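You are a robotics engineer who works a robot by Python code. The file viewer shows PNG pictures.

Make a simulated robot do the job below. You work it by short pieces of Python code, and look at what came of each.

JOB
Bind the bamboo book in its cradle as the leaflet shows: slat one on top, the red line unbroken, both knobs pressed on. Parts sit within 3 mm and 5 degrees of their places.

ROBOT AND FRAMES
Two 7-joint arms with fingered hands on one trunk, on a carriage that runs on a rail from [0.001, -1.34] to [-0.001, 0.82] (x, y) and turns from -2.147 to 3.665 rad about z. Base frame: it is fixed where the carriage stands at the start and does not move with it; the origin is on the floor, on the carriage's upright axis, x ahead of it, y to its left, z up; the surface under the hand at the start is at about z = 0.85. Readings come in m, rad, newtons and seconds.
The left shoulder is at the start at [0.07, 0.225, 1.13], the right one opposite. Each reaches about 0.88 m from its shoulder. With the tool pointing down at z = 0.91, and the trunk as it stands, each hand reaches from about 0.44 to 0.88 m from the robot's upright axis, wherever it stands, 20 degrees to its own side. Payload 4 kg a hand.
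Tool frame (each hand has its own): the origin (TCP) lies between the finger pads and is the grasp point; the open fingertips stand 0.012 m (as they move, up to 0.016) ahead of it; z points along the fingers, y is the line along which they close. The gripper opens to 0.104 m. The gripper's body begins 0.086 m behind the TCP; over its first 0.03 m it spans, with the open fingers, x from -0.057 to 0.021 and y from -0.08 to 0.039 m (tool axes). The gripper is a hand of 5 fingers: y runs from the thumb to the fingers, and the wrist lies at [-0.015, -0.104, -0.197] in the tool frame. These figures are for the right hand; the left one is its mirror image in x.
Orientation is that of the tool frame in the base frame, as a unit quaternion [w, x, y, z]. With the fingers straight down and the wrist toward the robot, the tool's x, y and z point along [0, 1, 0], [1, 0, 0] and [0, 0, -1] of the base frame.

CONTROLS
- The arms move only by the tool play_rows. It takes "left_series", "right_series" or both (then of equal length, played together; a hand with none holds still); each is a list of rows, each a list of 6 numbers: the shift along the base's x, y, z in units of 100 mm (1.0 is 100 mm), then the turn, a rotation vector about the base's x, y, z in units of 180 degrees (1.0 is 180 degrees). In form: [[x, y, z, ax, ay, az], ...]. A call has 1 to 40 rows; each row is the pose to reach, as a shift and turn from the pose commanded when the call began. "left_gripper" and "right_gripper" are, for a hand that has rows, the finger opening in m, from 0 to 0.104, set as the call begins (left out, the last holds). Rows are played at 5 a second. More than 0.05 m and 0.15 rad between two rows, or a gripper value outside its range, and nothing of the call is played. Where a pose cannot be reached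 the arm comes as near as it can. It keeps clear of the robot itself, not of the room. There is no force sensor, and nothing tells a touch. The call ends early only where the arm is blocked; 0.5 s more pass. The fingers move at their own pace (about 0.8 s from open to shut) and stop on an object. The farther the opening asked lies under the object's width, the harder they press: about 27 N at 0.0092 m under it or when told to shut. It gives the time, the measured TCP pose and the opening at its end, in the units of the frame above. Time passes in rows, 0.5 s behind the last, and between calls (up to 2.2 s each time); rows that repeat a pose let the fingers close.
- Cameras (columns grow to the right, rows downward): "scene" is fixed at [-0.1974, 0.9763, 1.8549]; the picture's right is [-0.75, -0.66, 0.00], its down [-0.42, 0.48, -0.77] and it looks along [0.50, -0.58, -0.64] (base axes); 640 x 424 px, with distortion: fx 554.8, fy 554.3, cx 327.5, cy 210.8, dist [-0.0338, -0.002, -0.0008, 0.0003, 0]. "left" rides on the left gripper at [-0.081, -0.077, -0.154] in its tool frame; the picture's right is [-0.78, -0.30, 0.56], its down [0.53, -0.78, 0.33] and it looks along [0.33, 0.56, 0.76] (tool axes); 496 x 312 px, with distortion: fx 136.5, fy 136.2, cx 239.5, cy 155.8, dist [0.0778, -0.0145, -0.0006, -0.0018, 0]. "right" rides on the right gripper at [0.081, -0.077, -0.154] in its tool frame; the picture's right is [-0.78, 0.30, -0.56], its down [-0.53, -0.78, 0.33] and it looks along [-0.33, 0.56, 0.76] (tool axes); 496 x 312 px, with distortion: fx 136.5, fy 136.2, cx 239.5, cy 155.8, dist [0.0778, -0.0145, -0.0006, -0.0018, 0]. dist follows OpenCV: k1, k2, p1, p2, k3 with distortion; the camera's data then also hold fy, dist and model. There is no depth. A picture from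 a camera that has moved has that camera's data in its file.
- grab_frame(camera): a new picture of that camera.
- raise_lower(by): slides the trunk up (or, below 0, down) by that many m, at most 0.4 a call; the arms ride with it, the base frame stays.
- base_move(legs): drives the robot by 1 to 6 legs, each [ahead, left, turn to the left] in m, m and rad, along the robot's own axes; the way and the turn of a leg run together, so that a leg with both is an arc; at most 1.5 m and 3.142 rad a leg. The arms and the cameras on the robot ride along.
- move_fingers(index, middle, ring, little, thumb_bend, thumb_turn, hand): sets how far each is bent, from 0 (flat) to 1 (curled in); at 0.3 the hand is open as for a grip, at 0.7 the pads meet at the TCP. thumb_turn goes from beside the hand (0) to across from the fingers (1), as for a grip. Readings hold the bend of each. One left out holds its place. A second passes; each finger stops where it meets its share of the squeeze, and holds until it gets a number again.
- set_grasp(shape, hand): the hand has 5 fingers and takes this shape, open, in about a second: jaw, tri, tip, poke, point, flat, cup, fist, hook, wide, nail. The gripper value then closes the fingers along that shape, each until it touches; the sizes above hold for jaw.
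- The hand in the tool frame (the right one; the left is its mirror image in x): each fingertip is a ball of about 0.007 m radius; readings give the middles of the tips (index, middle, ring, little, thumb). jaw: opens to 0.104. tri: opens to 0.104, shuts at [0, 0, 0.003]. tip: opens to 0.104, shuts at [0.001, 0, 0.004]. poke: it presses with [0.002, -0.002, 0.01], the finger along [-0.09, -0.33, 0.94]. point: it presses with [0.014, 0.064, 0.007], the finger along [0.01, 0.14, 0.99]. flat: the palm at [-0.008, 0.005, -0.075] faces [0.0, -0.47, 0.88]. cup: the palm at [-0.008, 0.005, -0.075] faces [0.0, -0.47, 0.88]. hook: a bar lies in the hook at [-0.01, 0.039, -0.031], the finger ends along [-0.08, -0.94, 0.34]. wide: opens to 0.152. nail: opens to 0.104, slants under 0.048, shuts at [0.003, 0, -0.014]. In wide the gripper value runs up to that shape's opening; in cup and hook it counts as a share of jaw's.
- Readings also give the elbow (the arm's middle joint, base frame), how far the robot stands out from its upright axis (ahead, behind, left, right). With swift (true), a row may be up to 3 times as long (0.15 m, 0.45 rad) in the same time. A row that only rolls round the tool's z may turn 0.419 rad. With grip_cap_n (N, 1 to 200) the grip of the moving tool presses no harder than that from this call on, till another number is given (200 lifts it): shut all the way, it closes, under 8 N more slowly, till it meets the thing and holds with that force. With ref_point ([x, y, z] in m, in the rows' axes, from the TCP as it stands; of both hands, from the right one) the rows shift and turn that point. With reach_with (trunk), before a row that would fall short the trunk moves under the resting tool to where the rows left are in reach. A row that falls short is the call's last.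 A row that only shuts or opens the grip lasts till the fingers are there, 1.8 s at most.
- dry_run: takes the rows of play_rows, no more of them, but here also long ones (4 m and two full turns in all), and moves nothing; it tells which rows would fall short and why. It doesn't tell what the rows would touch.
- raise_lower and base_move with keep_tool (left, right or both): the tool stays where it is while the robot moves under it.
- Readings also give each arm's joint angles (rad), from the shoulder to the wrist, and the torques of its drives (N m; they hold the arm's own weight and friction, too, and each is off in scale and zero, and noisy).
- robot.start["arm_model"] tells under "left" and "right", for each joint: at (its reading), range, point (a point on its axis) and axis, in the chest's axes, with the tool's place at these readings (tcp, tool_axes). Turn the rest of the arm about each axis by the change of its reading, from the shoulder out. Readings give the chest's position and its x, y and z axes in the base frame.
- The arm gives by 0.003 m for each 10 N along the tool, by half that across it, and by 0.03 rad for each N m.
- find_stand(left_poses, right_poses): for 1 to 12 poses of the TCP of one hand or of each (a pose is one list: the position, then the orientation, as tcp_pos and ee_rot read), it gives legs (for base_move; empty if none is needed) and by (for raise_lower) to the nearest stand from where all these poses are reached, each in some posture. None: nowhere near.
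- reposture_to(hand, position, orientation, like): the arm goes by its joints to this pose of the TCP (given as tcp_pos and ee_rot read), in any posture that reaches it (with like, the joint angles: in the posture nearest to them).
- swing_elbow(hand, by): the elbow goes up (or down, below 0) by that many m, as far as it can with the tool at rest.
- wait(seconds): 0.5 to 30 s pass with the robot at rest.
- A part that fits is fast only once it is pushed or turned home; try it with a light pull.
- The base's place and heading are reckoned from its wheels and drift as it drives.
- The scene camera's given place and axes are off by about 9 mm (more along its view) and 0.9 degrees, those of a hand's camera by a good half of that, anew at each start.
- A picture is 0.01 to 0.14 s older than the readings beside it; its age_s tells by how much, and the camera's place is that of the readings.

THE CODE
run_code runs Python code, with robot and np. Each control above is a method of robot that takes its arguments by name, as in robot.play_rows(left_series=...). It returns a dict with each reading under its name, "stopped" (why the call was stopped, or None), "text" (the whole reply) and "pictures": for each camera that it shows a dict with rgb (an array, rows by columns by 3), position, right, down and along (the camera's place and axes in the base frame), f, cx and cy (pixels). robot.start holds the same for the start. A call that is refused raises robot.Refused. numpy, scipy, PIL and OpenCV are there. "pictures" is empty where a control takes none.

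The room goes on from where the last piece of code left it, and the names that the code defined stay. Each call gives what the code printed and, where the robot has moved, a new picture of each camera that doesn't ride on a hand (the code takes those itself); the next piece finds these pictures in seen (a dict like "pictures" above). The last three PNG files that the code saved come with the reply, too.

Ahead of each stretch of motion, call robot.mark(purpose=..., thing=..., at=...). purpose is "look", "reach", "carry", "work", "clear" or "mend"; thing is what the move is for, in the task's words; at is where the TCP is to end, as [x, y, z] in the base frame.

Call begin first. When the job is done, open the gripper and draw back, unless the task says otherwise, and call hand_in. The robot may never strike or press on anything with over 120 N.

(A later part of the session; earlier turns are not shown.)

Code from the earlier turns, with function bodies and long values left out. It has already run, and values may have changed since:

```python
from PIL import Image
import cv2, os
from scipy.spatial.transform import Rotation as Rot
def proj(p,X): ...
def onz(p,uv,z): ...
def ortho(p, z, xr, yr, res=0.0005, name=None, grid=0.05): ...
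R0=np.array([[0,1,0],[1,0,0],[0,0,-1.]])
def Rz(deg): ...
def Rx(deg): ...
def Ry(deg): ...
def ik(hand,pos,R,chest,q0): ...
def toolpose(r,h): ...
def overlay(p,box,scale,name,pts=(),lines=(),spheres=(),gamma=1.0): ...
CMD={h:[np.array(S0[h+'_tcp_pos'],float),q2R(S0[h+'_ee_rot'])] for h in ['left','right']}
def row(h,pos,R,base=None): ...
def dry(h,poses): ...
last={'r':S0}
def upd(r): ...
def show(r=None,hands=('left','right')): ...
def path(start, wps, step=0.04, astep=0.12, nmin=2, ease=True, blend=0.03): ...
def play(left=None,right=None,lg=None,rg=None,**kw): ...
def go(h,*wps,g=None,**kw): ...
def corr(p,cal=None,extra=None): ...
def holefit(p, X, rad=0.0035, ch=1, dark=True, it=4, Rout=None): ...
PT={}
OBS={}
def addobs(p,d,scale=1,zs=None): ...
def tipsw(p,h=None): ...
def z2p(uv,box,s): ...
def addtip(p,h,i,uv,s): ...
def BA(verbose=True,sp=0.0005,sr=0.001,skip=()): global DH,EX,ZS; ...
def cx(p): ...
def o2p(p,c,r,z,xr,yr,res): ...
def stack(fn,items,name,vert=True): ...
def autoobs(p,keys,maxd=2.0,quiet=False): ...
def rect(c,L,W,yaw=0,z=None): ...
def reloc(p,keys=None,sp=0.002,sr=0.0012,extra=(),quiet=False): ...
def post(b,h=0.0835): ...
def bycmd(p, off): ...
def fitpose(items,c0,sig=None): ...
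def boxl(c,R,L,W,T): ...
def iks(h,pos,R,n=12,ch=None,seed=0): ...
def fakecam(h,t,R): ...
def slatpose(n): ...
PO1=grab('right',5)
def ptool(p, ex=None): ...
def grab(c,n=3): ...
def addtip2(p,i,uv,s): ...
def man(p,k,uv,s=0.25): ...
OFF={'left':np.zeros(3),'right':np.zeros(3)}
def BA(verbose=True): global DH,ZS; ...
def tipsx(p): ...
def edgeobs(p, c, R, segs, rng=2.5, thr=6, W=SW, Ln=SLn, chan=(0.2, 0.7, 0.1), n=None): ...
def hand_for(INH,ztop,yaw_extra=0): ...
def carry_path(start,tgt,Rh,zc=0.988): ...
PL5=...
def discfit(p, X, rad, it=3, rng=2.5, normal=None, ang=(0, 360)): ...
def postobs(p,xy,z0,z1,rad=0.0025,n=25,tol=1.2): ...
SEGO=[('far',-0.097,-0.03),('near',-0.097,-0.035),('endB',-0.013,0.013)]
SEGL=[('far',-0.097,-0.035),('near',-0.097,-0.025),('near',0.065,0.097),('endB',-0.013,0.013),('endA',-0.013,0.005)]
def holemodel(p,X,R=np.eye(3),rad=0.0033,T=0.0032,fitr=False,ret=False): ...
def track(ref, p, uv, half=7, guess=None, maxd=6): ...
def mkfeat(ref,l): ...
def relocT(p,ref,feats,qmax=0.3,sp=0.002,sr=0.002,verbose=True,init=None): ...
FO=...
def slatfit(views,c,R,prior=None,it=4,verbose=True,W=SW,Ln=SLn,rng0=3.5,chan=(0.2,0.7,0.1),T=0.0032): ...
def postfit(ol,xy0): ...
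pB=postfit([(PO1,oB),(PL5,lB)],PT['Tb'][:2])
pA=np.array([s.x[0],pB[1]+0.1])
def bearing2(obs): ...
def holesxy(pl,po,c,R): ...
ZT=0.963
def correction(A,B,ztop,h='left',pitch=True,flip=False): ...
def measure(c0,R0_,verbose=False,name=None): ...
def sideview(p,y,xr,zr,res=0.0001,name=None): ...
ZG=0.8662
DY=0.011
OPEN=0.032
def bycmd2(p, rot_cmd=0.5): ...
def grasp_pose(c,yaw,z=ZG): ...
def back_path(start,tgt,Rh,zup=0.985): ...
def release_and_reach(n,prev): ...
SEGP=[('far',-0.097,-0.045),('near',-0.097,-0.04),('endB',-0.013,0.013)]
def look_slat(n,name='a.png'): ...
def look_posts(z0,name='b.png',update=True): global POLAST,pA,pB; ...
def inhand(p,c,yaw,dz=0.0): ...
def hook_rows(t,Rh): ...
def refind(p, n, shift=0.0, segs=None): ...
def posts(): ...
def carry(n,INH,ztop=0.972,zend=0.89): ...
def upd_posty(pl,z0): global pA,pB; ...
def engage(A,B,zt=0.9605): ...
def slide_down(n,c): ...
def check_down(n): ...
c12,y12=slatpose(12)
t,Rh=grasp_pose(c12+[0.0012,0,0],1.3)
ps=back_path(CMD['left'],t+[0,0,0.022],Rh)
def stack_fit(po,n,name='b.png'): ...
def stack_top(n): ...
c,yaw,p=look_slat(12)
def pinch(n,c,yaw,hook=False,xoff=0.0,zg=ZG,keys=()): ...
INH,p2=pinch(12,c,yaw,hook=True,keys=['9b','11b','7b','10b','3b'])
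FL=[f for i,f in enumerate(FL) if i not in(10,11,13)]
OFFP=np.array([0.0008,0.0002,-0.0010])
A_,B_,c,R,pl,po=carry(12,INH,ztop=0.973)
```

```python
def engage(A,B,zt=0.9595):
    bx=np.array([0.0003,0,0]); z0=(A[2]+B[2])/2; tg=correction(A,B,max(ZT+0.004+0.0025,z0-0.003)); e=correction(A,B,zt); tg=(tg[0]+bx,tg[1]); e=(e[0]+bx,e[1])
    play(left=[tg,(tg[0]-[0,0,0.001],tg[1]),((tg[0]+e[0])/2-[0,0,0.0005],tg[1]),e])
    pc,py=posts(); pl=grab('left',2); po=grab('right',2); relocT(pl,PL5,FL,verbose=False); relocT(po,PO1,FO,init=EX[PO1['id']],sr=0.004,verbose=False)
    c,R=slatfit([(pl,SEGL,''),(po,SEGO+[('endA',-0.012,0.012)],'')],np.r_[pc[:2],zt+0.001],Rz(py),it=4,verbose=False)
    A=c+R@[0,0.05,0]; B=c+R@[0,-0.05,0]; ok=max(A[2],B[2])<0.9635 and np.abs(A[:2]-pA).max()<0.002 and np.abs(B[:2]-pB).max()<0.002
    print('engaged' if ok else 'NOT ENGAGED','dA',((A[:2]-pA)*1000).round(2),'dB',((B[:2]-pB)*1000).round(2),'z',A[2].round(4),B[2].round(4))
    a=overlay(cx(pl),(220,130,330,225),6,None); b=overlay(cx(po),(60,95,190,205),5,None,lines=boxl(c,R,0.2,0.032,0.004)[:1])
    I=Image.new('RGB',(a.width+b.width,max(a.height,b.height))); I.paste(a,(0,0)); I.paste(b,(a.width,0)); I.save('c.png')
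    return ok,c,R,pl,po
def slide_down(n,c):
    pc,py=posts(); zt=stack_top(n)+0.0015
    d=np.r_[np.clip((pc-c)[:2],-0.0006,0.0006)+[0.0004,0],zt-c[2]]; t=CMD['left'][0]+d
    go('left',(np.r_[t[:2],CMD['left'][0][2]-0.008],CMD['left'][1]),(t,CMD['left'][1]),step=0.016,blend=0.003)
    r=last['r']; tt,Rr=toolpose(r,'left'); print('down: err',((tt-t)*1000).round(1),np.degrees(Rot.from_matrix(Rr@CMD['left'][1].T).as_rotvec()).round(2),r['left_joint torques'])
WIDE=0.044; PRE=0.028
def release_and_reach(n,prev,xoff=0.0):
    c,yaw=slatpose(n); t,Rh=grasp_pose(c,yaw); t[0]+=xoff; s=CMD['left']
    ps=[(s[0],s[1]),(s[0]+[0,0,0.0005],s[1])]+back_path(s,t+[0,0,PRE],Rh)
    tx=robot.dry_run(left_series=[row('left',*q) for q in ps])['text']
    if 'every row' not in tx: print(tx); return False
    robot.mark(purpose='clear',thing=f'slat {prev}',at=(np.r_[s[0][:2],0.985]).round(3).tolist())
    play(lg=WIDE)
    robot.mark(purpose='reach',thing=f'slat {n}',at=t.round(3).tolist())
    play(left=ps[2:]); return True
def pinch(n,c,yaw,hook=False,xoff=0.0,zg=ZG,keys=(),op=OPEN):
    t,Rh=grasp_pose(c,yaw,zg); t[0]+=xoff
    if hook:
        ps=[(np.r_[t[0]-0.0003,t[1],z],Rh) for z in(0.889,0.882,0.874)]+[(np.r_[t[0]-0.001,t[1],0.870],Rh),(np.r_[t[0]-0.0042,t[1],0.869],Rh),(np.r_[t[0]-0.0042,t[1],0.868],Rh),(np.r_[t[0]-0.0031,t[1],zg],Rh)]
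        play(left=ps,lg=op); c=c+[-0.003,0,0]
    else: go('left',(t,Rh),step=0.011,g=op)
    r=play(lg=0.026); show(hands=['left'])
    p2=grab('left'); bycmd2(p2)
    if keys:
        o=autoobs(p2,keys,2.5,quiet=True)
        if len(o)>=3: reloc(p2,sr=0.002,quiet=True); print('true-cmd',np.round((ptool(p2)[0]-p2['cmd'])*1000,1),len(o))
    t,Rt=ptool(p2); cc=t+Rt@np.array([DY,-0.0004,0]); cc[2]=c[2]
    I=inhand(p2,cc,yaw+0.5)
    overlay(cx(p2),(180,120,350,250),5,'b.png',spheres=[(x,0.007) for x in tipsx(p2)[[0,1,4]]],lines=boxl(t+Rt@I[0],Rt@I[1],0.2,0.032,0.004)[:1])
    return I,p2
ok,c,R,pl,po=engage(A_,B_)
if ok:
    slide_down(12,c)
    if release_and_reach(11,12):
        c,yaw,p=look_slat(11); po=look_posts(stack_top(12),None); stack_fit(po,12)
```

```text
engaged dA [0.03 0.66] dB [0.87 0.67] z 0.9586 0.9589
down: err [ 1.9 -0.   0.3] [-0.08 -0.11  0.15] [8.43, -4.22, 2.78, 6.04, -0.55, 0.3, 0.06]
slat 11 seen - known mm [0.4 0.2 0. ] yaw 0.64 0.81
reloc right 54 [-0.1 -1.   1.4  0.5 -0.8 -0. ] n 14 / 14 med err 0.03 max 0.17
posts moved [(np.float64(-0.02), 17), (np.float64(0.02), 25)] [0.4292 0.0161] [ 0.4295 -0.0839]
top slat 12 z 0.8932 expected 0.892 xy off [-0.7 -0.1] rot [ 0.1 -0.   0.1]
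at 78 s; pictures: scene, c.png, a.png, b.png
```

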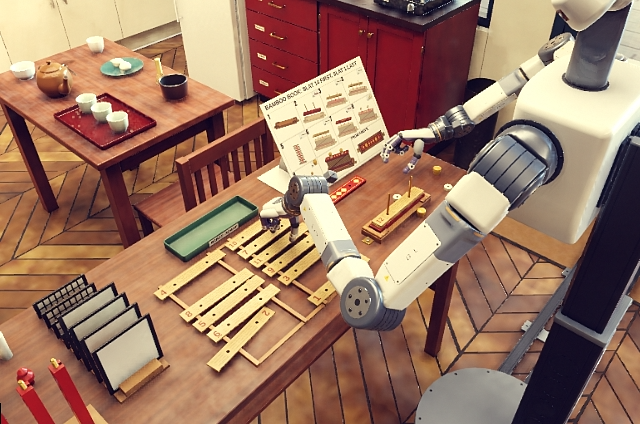

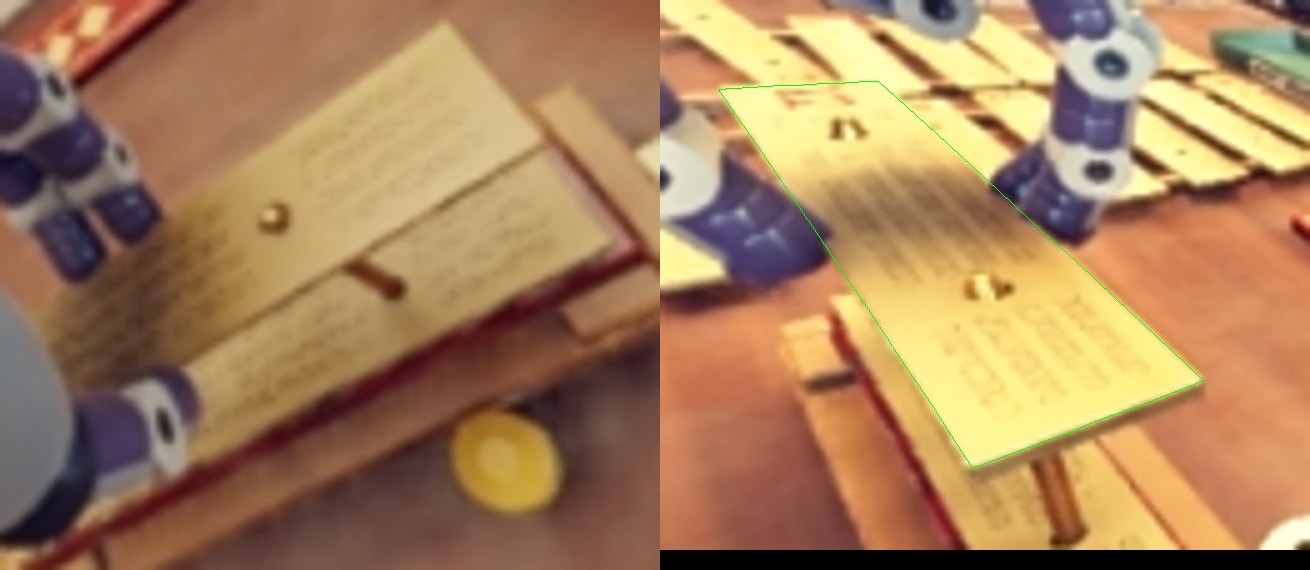

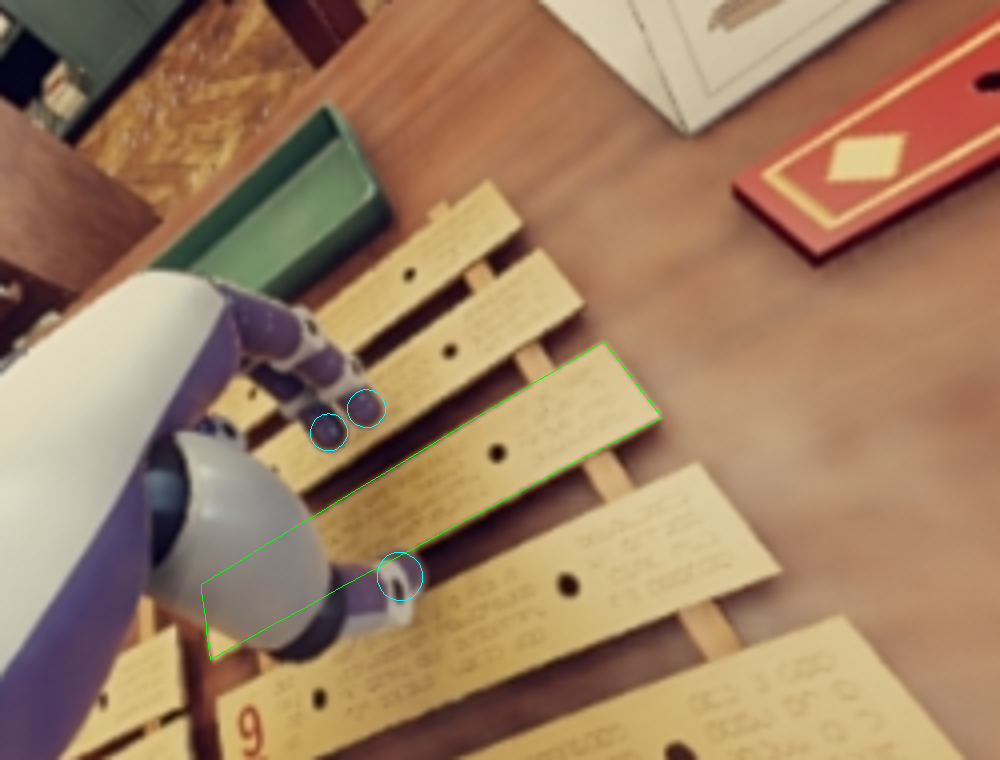

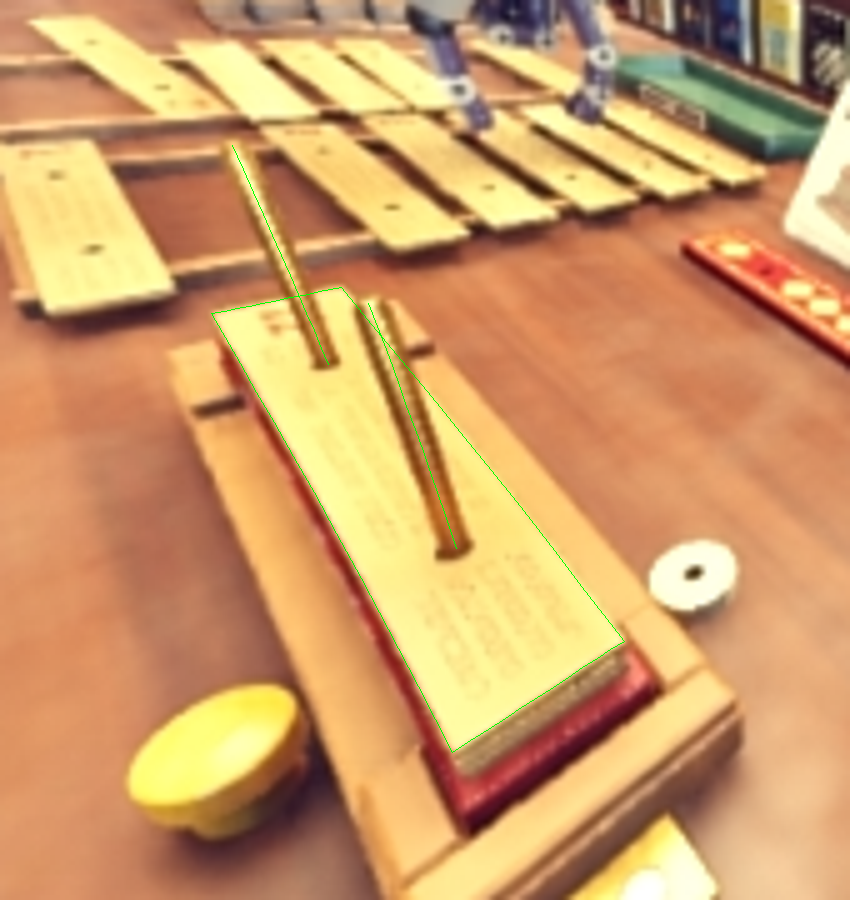

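```python
def stack_top(n): return 0.8808+0.0041*(15-n)
INH,p2=pinch(11,c,yaw,hook=True,keys=['10b','3b','3a','Fa','7b'])
refind(p2,9); refind(p2,7,segs=[('far',-0.097,-0.06),('near',-0.097,-0.055),('endB',-0.013,0.013)])
if INH[0][2]<0.0042:
    A_,B_,c,R,pl,po=carry(11,INH,ztop=0.973); upd_posty(pl,stack_top(12))
```

```text
left tcp [0.5841 0.2526 0.8673] err mm [1.6 0.3 1.1] rot err deg [ 0.25 -0.4   0.01] w 0.029
   tips [[-0.0083, 0.0211, 0.0035], [0.0091, 0.0211, 0.003], [0.0255, -0.0069, -0.0597], [0.0361, -0.0072, -0.0669], [0.0011, -0.021, 0.0028]] bend [0.59, 0.6, 0.98, 1.0, 0.59, 1.0]
   q [0.342, 0.55, -0.482, 1.644, 0.33, -1.121, 0.515] tau [10.75, 4.5, 4.46, 5.02, 0.04, 0.25, 0.01] elbow [0.1892, 0.3933, 1.0366]
t 80.3 chest [-0.0001, 0.0001, 1.3097]
true-cmd [0.4 0.8 0.3] 5
in hand [10.8  0.   3.3] [-0.27  0.45  1.06]
slat 9 moved [-5.9  0.   0. ] yaw -0.31
slat 7 moved [0.6 0.3 0. ] yaw 1.53
left tcp [ 0.428  -0.0448  0.9767] err mm [-0.3  0.1 -0.6] rot err deg [-0.24  0.08  0.01] w 0.0286
   tips [[-0.0083, 0.0211, 0.0035], [0.0091, 0.0211, 0.003], [0.0263, -0.004, -0.066], [0.0367, -0.0057, -0.0716], [0.0004, -0.0217, 0.0029]] bend [0.59, 0.6, 1.0, 1.0, 0.59, 1.0]
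   q [0.421, 0.044, -0.976, 2.028, -0.159, -1.854, 0.909] tau [9.37, -4.6, 2.83, 5.74, -0.47, 0.43, 0.05] elbow [0.2206, 0.2218, 1.0038]
t 83.8 chest [-0.0002, 0.0003, 1.309]
reloc left 56 [0.3 1.8 1.5 0.8 0.5 0.3] n 11 / 11 med err 0.08 max 0.41
reloc right 57 [ 0.2 -0.   1.1  0.9 -0.9 -0.3] n 14 / 14 med err 0.06 max 0.65
dA [-0.26  0.12] dB [-0.6   0.23] zA 0.9726 zB [0.9749 0.9771] roll 1.1
post y moved 0.16 12
at 84 s; pictures: scene, b.png, a.png
```

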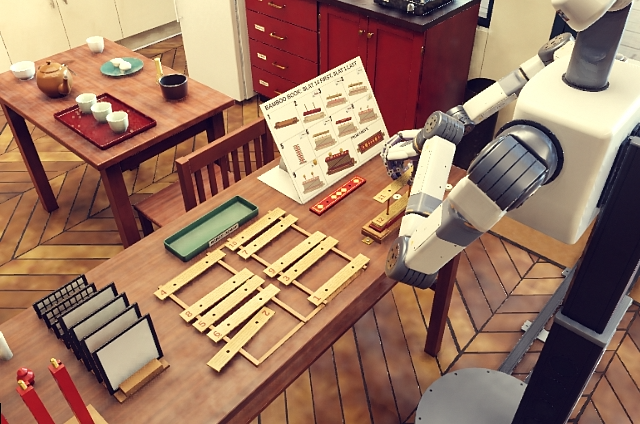

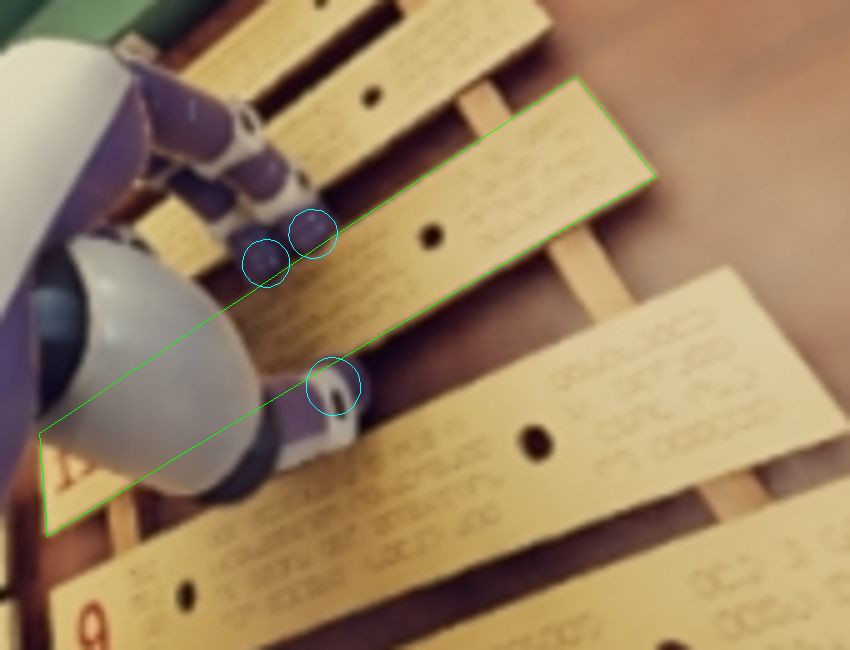

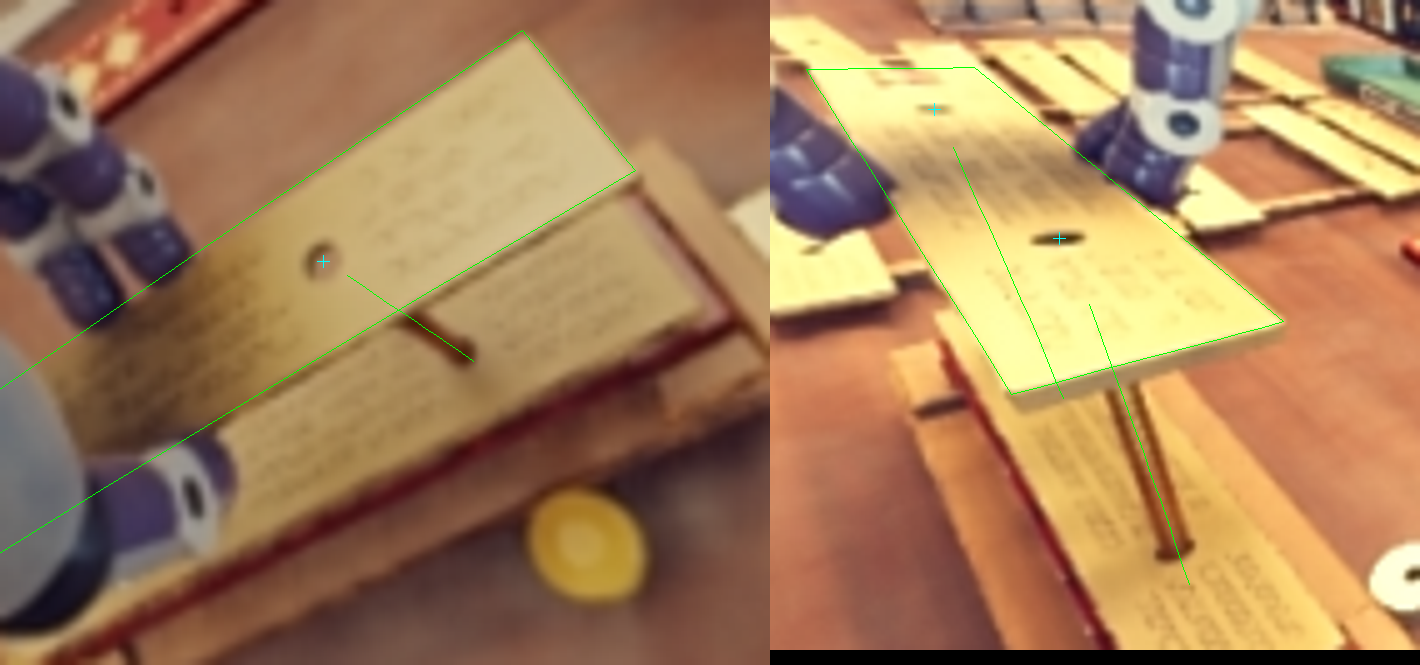

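```python
def place_and_next(n,A,B,nxt,xoff=0.0):
    ok,c,R,pl,po=engage(A,B)
    if not ok: return None
    slide_down(n,c)
    if nxt and release_and_reach(nxt,n,xoff):
        c,yaw,p=look_slat(nxt); po=look_posts(stack_top(n),None); stack_fit(po,n); return c,yaw,p
def carry(n,INH,ztop=0.973):
    pc,py=posts(); yh=py-np.degrees(Rot.from_matrix(R0@INH[1]).as_rotvec()[2]); Rh=Rx(1.5)@Rz(yh)@R0
    tgt=np.r_[pc[:2],ztop]-Rh@INH[0]-OFFP
    ps=carry_path(CMD['left'],tgt,Rh); tx=robot.dry_run(left_series=[row('left',*q) for q in ps])['text']
    if 'every row' not in tx: print(tx); return
    robot.mark(purpose='carry',thing=f'slat {n} onto the posts',at=np.r_[tgt[:2],stack_top(n)+0.004].round(3).tolist())
    play(left=ps); r=last['r']; print('width',r['left_gripper_width'],'q',r['left_joint angles'])
    return measure(np.r_[pc[:2],ztop+0.001],Rz(py),False,'a.png')
OFFP=np.array([0.0006,0.0003,0.0])
c,yaw,p=place_and_next(11,A_,B_,10)
ortho(cx(p),0.855,(0.61,0.74),(0.14,0.30),0.0002,'d.png',grid=0.01);
```

```text
engaged dA [-0.    0.32] dB [0.17 0.32] z 0.9582 0.958
down: err [ 1.4  0.9 -0.3] [-0.06  0.05  0.22] [8.54, -4.17, 2.88, 6.2, -0.54, 0.21, 0.04]
slat 10 seen - known mm [-0.8 -0.7  0. ] yaw 1.37 1.55
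reloc right 61 [-0.6 -0.5  1.1  0.5 -0.5 -0.1] n 13 / 14 med err 0.02 max 0.21
posts moved [(np.float64(0.04), 17), (np.float64(0.07), 25)] [0.4292 0.0162] [ 0.4295 -0.0838]
top slat 11 z 0.8977 expected 0.8972 xy off [-0.5 -0.2] rot [ 0.2 -0.   0.2]
at 91 s; pictures: scene, a.png, b.png, d.png
```

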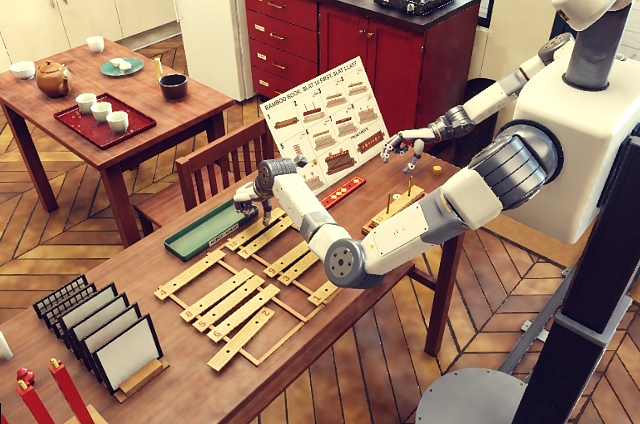

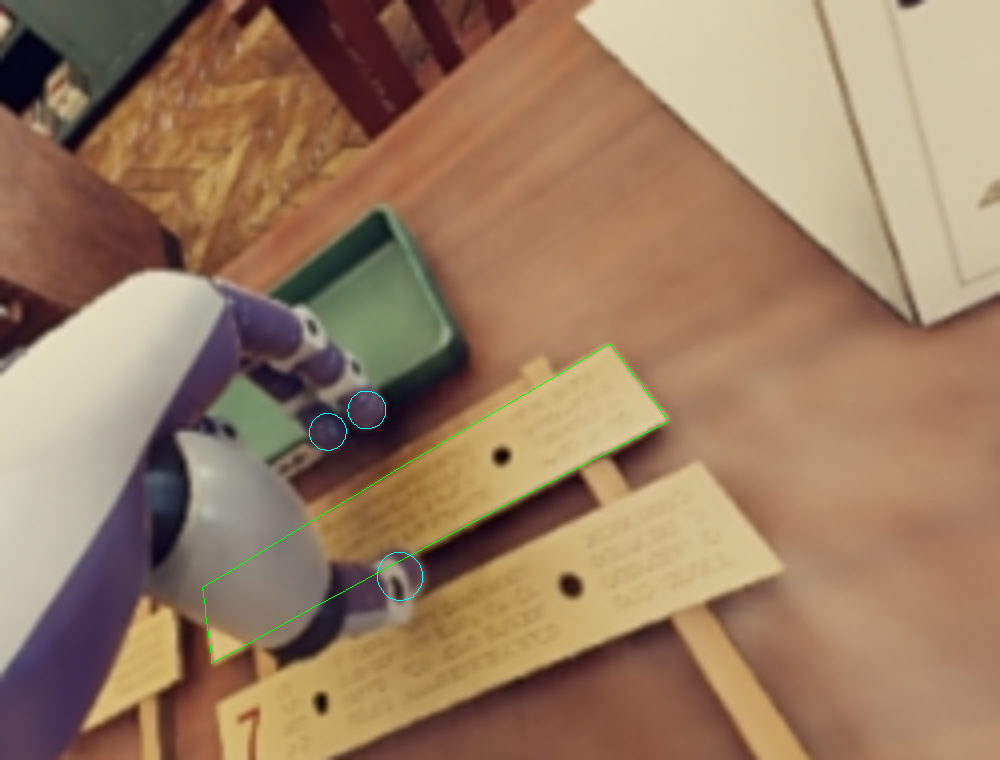

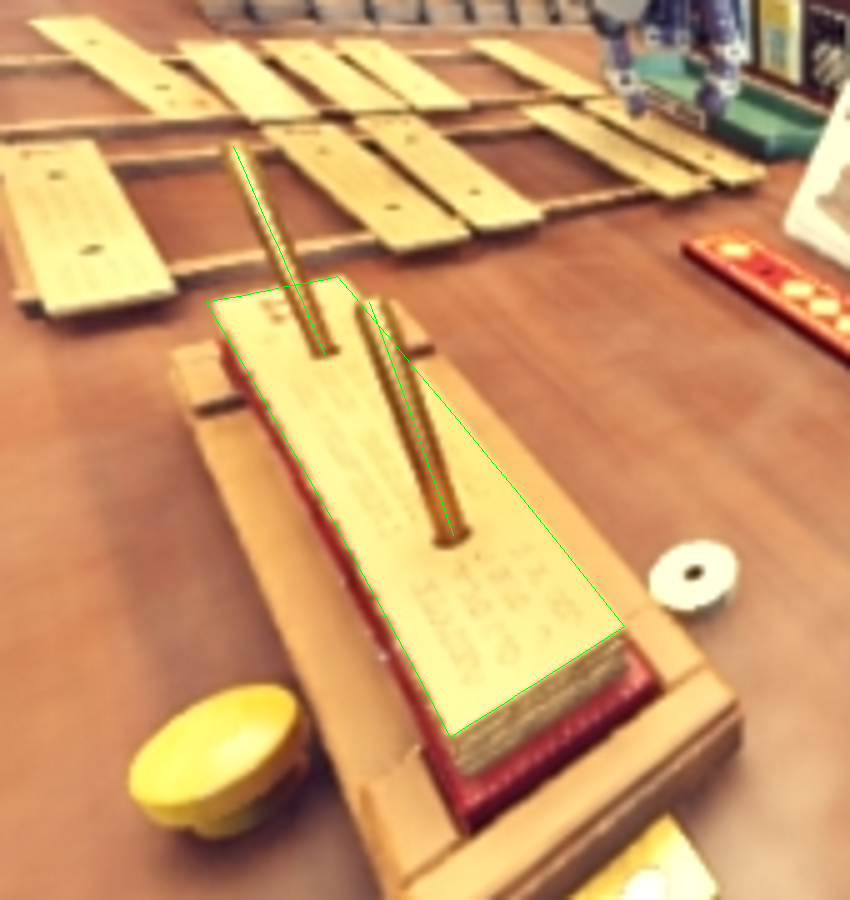

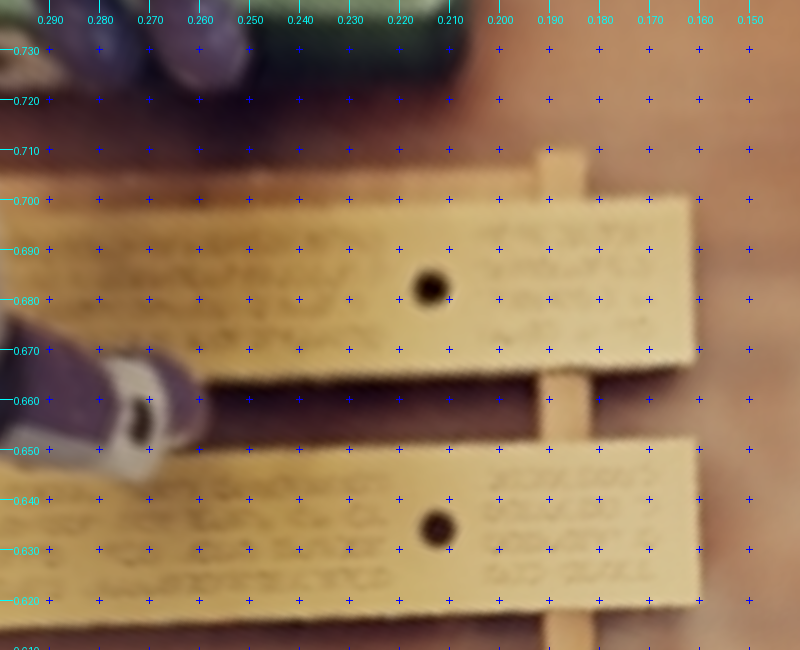

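```python
def pinch(n,c,yaw,hook=0.0,xoff=0.0,zg=ZG,keys=(),op=OPEN,zh=0.869):
    # hook: how far the slat is drawn (below 0: toward the robot) to make room for the fingertips
    t,Rh=grasp_pose(c,yaw,zg); t[0]+=xoff
    if hook:
        ov=np.sign(hook)*(0.0011 if hook<0 else 0.002)
        ps=[(np.r_[t[0],t[1],z],Rh) for z in(0.889,0.882,zh+0.005)]+[(np.r_[t[0]+hook*0.2,t[1],zh+0.001],Rh),(np.r_[t[0]+hook+ov,t[1],zh],Rh),(np.r_[t[0]+hook+ov,t[1],zh-0.001],Rh),(np.r_[t[0]+hook,t[1],zg],Rh)]
        play(left=ps,lg=op)
    else: go('left',(t,Rh),step=0.011,g=op)
    r=play(lg=0.026); show(hands=['left'])
    p2=grab('left'); bycmd2(p2)
    if keys:
        o=autoobs(p2,keys,2.5,quiet=True)
        if len(o)>=3: reloc(p2,sr=0.002,quiet=True); print('true-cmd',np.round((ptool(p2)[0]-p2['cmd'])*1000,1),len(o))
    t,Rt=ptool(p2); cc=t+Rt@np.array([DY,-0.0004,0]); cc[2]=c[2]
    I=inhand(p2,cc,yaw+0.5)
    overlay(cx(p2),(180,120,350,250),5,'b.png',spheres=[(x,0.007) for x in tipsx(p2)[[0,1,4]]],lines=boxl(t+Rt@I[0],Rt@I[1],0.2,0.032,0.004)[:1])
    return I,p2
os.remove('d.png')
INH,p2=pinch(10,c,yaw,hook=-0.008,keys=['Fa','9b','9a','3b'])
refind(p2,7)
if INH[0][2]<0.0042:
    A_,B_,c,R,pl,po=carry(10,INH); upd_posty(pl,stack_top(11))
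```

```text
left tcp [0.6719 0.2509 0.8673] err mm [1.3 0.1 1.1] rot err deg [-0.08 -0.08  0.08] w 0.0274
   tips [[-0.0078, 0.022, 0.0034], [0.0087, 0.0221, 0.0048], [0.0245, -0.0068, -0.0601], [0.0358, -0.0076, -0.0665], [-0.0001, -0.0212, 0.0031]] bend [0.58, 0.59, 0.99, 1.0, 0.6, 1.0]
   q [0.586, 0.419, -0.524, 1.269, 0.367, -1.037, 0.407] tau [15.23, 3.42, 4.62, 5.8, -0.11, 0.57, 0.03] elbow [0.2612, 0.3541, 1.0577]
t 93.9 chest [-0.0002, 0.0002, 1.3093]
in hand [11.2  1.2  2.6] [-0.06  0.04 -0.14]
slat 7 moved [16.2 -0.8 -0. ] yaw -2.28
width 0.0282 q [0.443, 0.038, -1.005, 2.007, -0.166, -1.881, 0.939]
reloc left 63 [0.7 2.3 0.2 0.5 0.9 1.4] n 11 / 11 med err 0.07 max 0.29
reloc right 64 [-0.7  0.   0.4  0.7 -0.5 -0.1] n 14 / 14 med err 0.03 max 0.23
dA [-0.91  0.42] dB [-0.28  0.42] zA 0.9723 zB [0.9699 0.9723] roll -0.1
post y moved 0.12 12
at 98 s; pictures: scene, b.png, a.png
```

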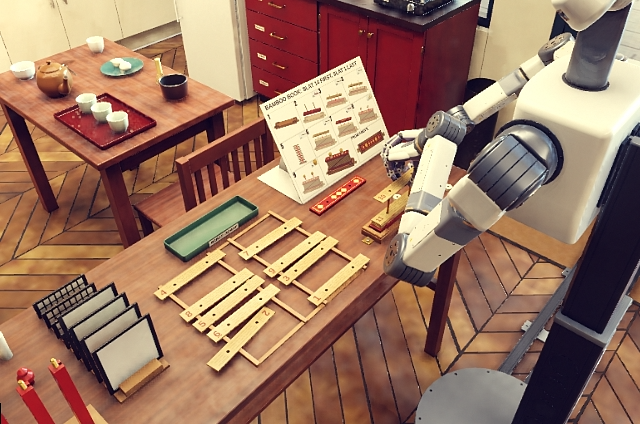

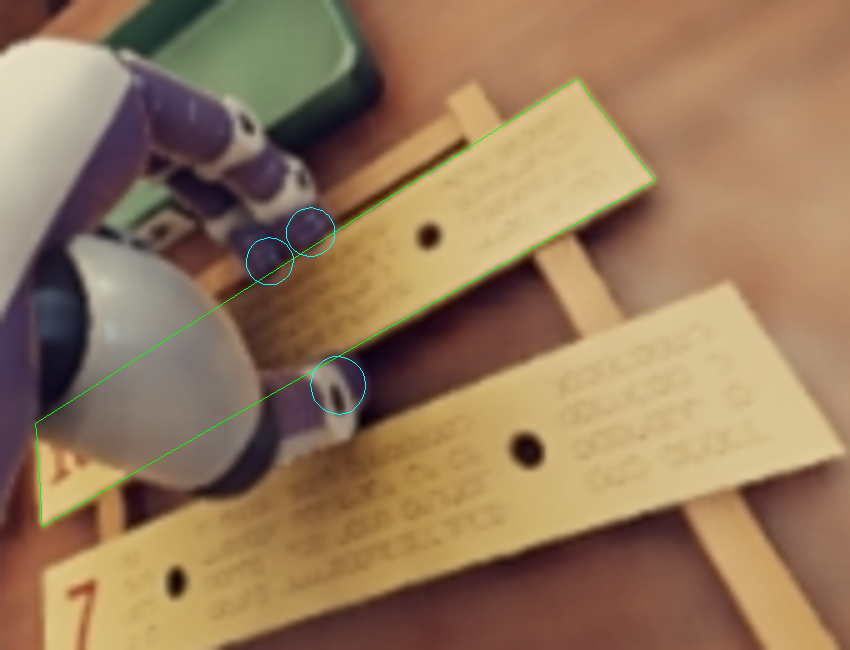

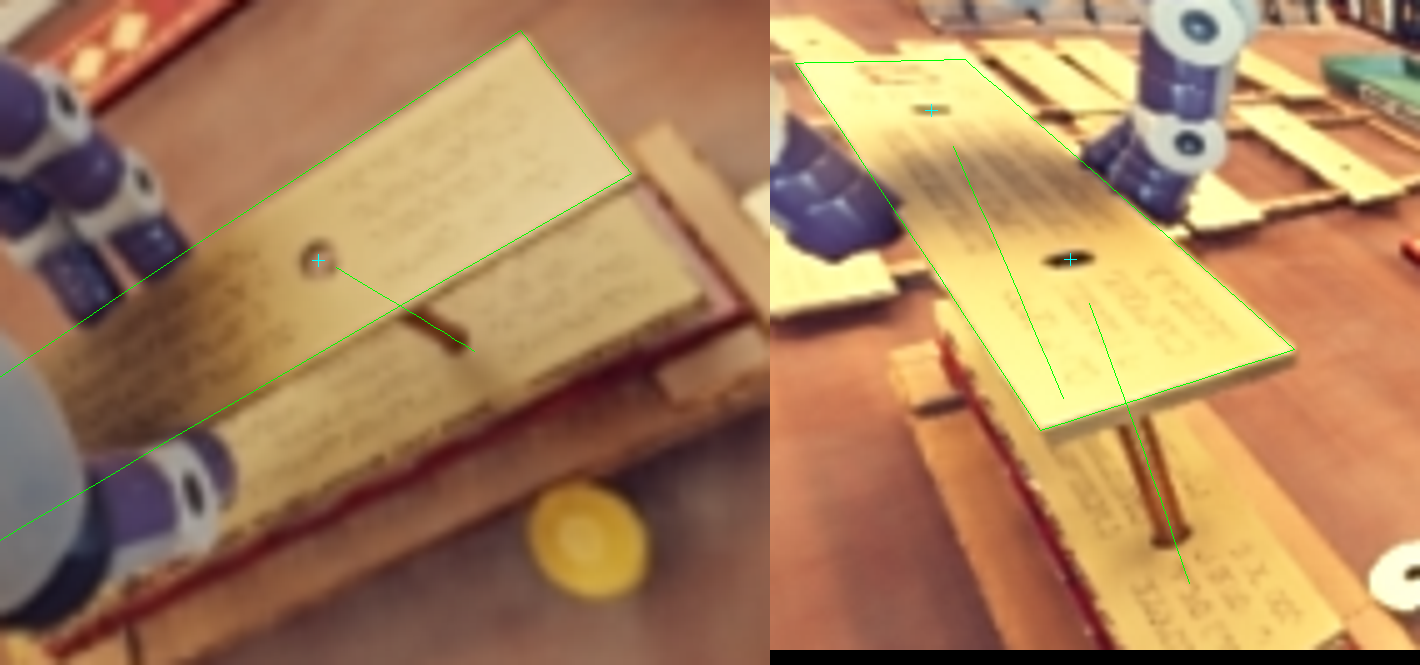

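```python
def set_by_holes(p,n,ua,ub):
    for e,uv in (('a',ua),('b',ub)):
        X=onz(cx(p),uv,ZS)[0]; PT[f'{n}{e}']=onz(cx(p),holefit(p,X),ZS)[0]
    print(n,*[np.round(v,4) for v in slatpose(n)],np.linalg.norm(PT[f'{n}a']-PT[f'{n}b']).round(4))
set_by_holes(p2,7,z2p((175,581),(180,120),5),z2p((527,450),(180,120),5))
c,yaw,p=place_and_next(10,A_,B_,9,xoff=0.003)
print(slatpose(9),slatpose(3))
```

```text
7 [0.6216 0.2627 0.8632] -2.4605 0.1003
engaged dA [ 0.67 -0.62] dB [ 0.14 -0.62] z 0.9597 0.9591
down: err [ 0.5  0.7 -1.3] [-0.07  0.33  0.21] [9.47, -5.06, 3.25, 6.03, -0.61, 0.35, 0.04]
slat 9 seen - known mm [2.1 0.6 0. ] yaw -0.76 -0.31
reloc right 68 [-0.9 -1.1  0.8  0.3 -0.5 -0. ] n 14 / 14 med err 0.03 max 0.34
posts moved [(np.float64(0.09), 15), (np.float64(0.05), 25)] [0.4293 0.0163] [ 0.4296 -0.0837]
top slat 10 z 0.9013 expected 0.9013 xy off [-0.2 -0.1] rot [ 0.2 -0.   0.7]
(array([0.5317491 , 0.26278546, 0.86321584]), np.float64(-0.31295341818673705)) (array([0.49050685, 0.25743745, 0.86324136]), np.float64(1.5504370349385292))
at 105 s; pictures: scene, c.png, a.png, b.png
```

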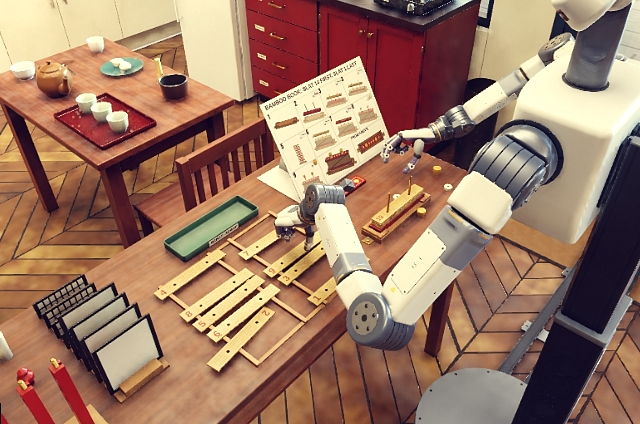

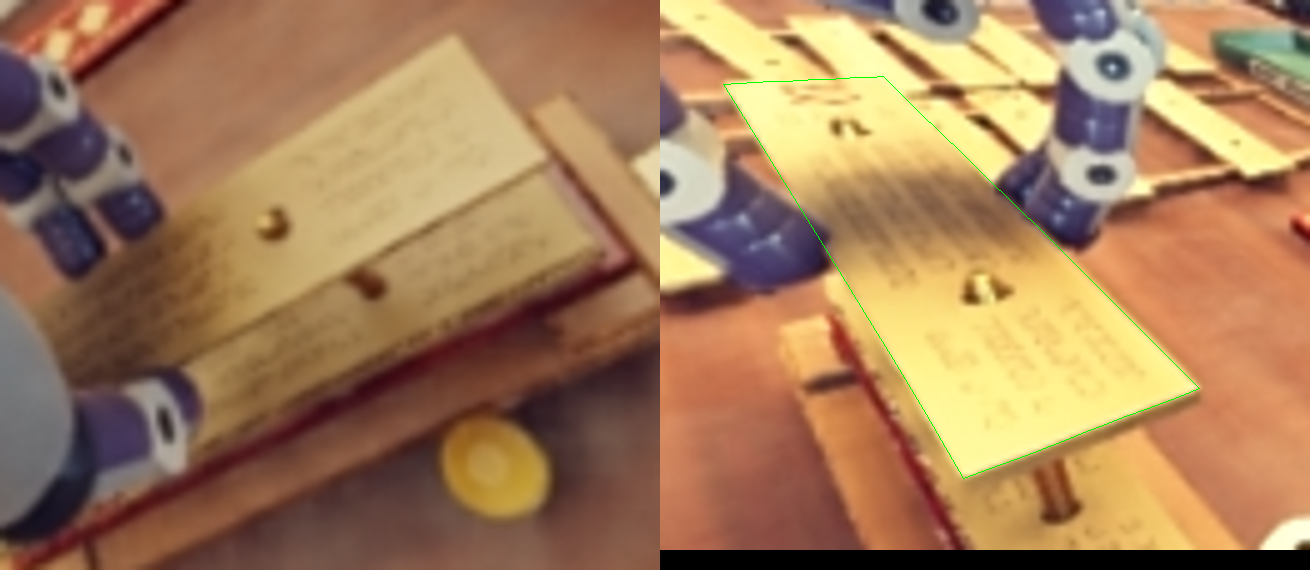

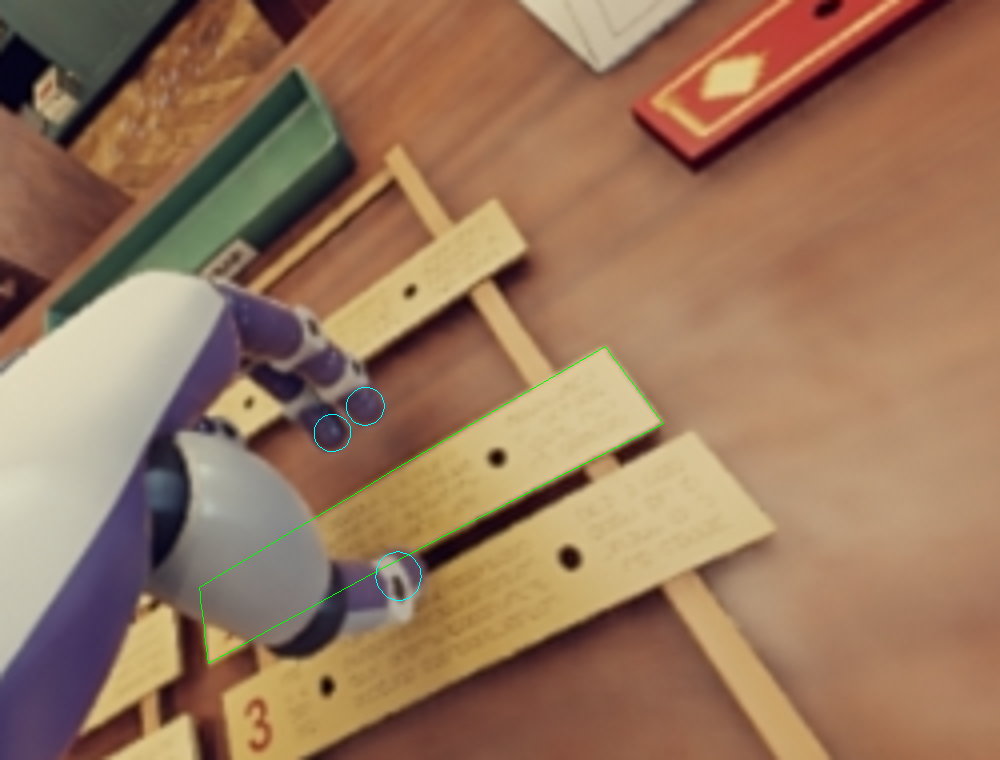

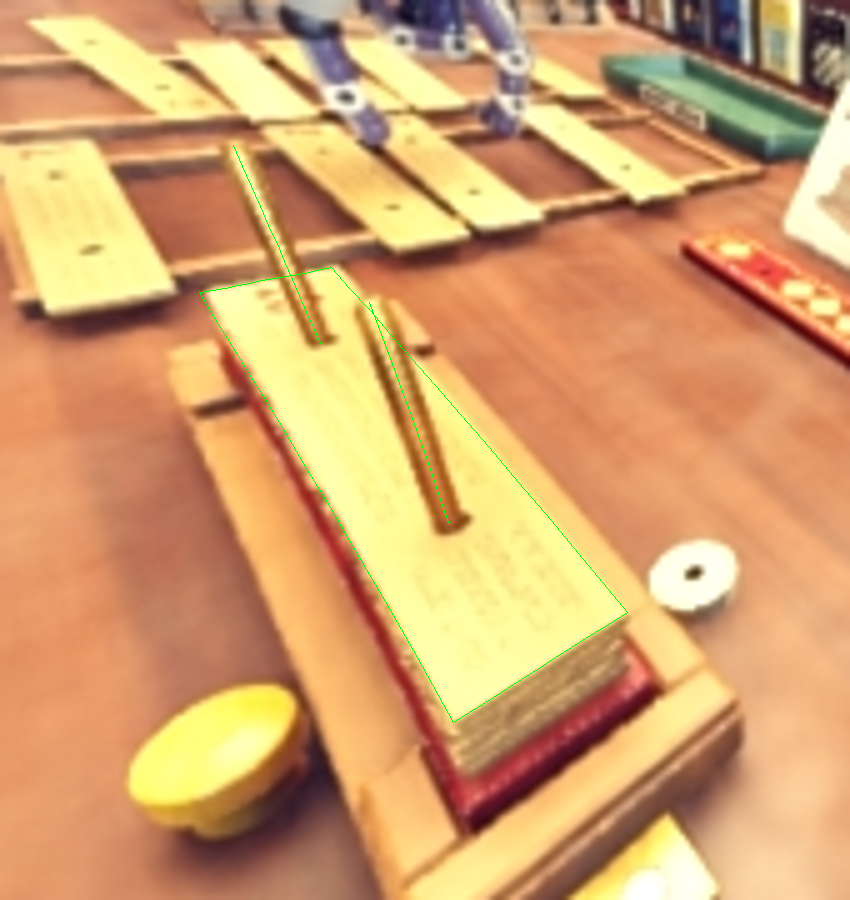

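```python
def locate(n,p,keys):
    # true pose of slat n and the hand's true offset from its command
    o=autoobs(p,keys,3.5,quiet=True) if False else None
    pc=cx(p); ok=0
    for k in keys:
        uv=proj(pc,PT[k]); X=onz(pc,uv,PT[k][2])[0]; b=holefit(p,PT[k],ch=0 if k[0]=='F' else 1)
        if b is not None and np.linalg.norm(b-uv)<3.5: OBS[(p['id'],k)]=b; ok+=1
    if ok>=3: reloc(p,sr=0.0015,sp=0.0015)
    off=ptool(p)[0]-p['cmd']; c0,y0=slatpose(n)
    c,R=slatfit([(p,SEGP,'b')],c0,Rz(y0),prior=(c0,Rz(y0),np.array([.01,.01,.0001,.001,.001,.1])),verbose=False)
    yaw=np.degrees(Rot.from_matrix(R).as_rotvec()[2]); print('hand true-cmd',(off*1000).round(1),'slat true - known',((c-c0)*1000).round(1),'yaw',round(yaw,2))
    return c-np.r_[off[:2]-OFF['left'][:2],0],yaw,off
c,yaw,off=locate(9,p,['3a','3b','7a','7b','Fa','1b'])
```

```text
reloc 67 [ 0.7  1.1  0.1  0.1  0.4 -1.7] rms 0.1 n 5
hand true-cmd [-1.5 -0.4 -0.3] slat true - known [0.7 0.1 0. ] yaw -0.81
at 105 s; pictures: none, as the robot has not moved
```

```python
INH,p2=pinch(9,c,yaw,hook=0.005,xoff=0.003,zh=0.8712,keys=['3a','3b','7b','Fa','1b'])
if INH[0][2]<0.0042:
    A_,B_,c,R,pl,po=carry(9,INH); upd_posty(pl,stack_top(10))
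```

```text
left tcp [0.5437 0.2526 0.8722] err mm [1.3 0.3 6. ] rot err deg [ 0.    0.   -0.17] w 0.0258
   tips [[-0.0083, 0.0161, 0.0024], [0.0093, 0.0174, 0.0023], [0.0247, -0.0069, -0.0627], [0.0357, -0.0085, -0.0668], [0.0003, -0.0167, 0.0019]] bend [0.64, 0.63, 0.99, 1.0, 0.6, 1.0]
   q [0.257, 0.634, -0.49, 1.789, 0.351, -1.134, 0.564] tau [6.56, 5.96, 3.44, 2.66, -0.25, 0.37, -0.01] elbow [0.159, 0.4175, 1.042]
t 108.3 chest [-0.0031, -0.0011, 1.3104]
true-cmd [ 0.2 -0.   5.2] 4
in hand [10.9 -2.   8.2] [-0.15  0.21 -0.51]
at 108 s; pictures: scene, b.png
```

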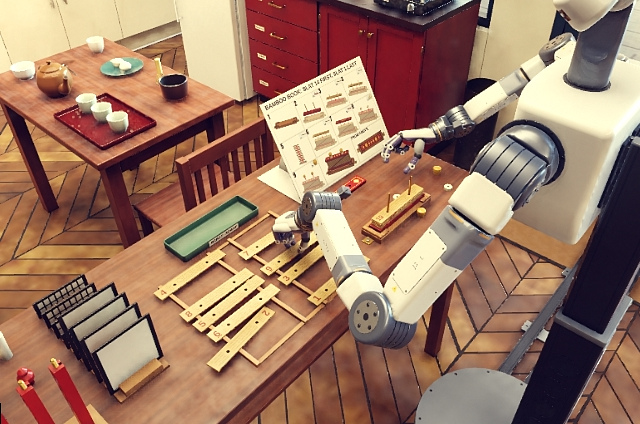

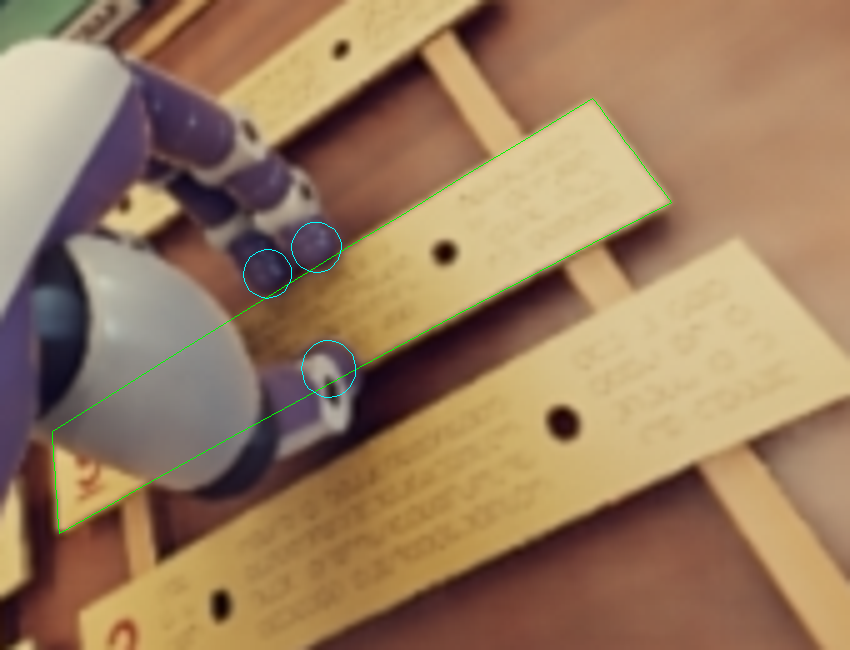

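```python
t,Rt=ptool(p2); c=t+Rt@INH[0]; yaw=np.degrees(Rot.from_matrix(Rt@INH[1]).as_rotvec()[2]); print(c,yaw)
robot.mark(purpose='mend',thing='slat 9, for a deeper pinch',at=[0.5415,0.252,0.866])
Rh=Rz(yaw)@R0; x=c[0]+0.0008; y=CMD['left'][0][1]
play(left=[((x,y,0.8725),Rh),((x,y,0.874),Rh),((x,y,0.871),Rh),((x,y,ZG),Rh)],lg=0.035); show(hands=['left'])
def close_and_check(c,yaw,keys):
    r=play(lg=0.026); show(hands=['left'])
    p2=grab('left'); bycmd2(p2)
    if keys:
        o=autoobs(p2,keys,3.0,quiet=True)
        if len(o)>=3: reloc(p2,sr=0.002,quiet=True); print('true-cmd',np.round((ptool(p2)[0]-p2['cmd'])*1000,1),len(o))
    t,Rt=ptool(p2); cc=t+Rt@np.array([DY,-0.0004,0]); cc[2]=c[2]
    I=inhand(p2,cc,yaw+0.5)
    overlay(cx(p2),(180,120,350,250),5,'b.png',spheres=[(x,0.007) for x in tipsx(p2)[[0,1,4]]],lines=boxl(t+Rt@I[0],Rt@I[1],0.2,0.032,0.004)[:1])
    return I,p2
INH,p2=close_and_check(c,yaw,['3a','3b','7b','Fa','1b'])
if INH[0][2]<0.0042:
    A_,B_,c,R,pl,po=carry(9,INH); upd_posty(pl,stack_top(10))
```

```text
[0.54077834 0.26316904 0.86327453] -1.3151076785151048
left tcp [0.5444 0.2532 0.8648] err mm [ 2.8  0.9 -1.4] rot err deg [ 0.08 -0.08 -0.14] w 0.0358
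   tips [[-0.0089, 0.0247, 0.004], [0.0089, 0.0251, 0.0045], [0.0252, -0.007, -0.0565], [0.036, -0.0084, -0.0624], [-0.0005, -0.025, 0.0035]] bend [0.56, 0.57, 0.95, 0.97, 0.56, 1.0]
   q [0.246, 0.637, -0.492, 1.782, 0.351, -1.115, 0.557] tau [9.47, 5.31, 5.2, 5.35, -0.3, 0.59, 0.04] elbow [0.1531, 0.4193, 1.0454]
t 109.6 chest [0.0003, 0.0003, 1.3092]
left tcp [0.5445 0.2531 0.8648] err mm [ 2.9  0.8 -1.4] rot err deg [ 0.08 -0.08 -0.14] w 0.0305
   tips [[-0.0088, 0.0221, 0.0035], [0.0085, 0.0218, 0.0038], [0.0257, -0.0068, -0.0614], [0.0359, -0.0074, -0.0666], [-0.0005, -0.0207, 0.0021]] bend [0.59, 0.59, 0.99, 1.0, 0.58, 1.0]
   q [0.246, 0.637, -0.492, 1.782, 0.351, -1.114, 0.557] tau [10.16, 6.08, 5.27, 5.6, -0.16, 0.43, 0.01] elbow [0.1531, 0.4193, 1.0454]
t 110.7 chest [0.0004, 0.0002, 1.3093]
true-cmd [ 0.2  1.2 -1.2] 4
in hand [9.9 1.2 1.7] [-0.21  0.22 -0.19]
width 0.0301 q [0.454, 0.045, -1.014, 2.005, -0.162, -1.881, 0.949]
reloc left 71 [-0.7  1.7  0.   1.5  0.3  0.1] n 10 / 11 med err 0.09 max 0.33
reloc right 72 [-0.6 -0.1  0.4  0.7 -0.5 -0. ] n 13 / 14 med err 0.04 max 0.67
dA [-0.05 -0.26] dB [ 0.64 -0.2 ] zA 0.9748 zB [0.9699 0.9716] roll 0.3
post y moved -0.08 11
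at 115 s; pictures: scene, b.png, a.png
```

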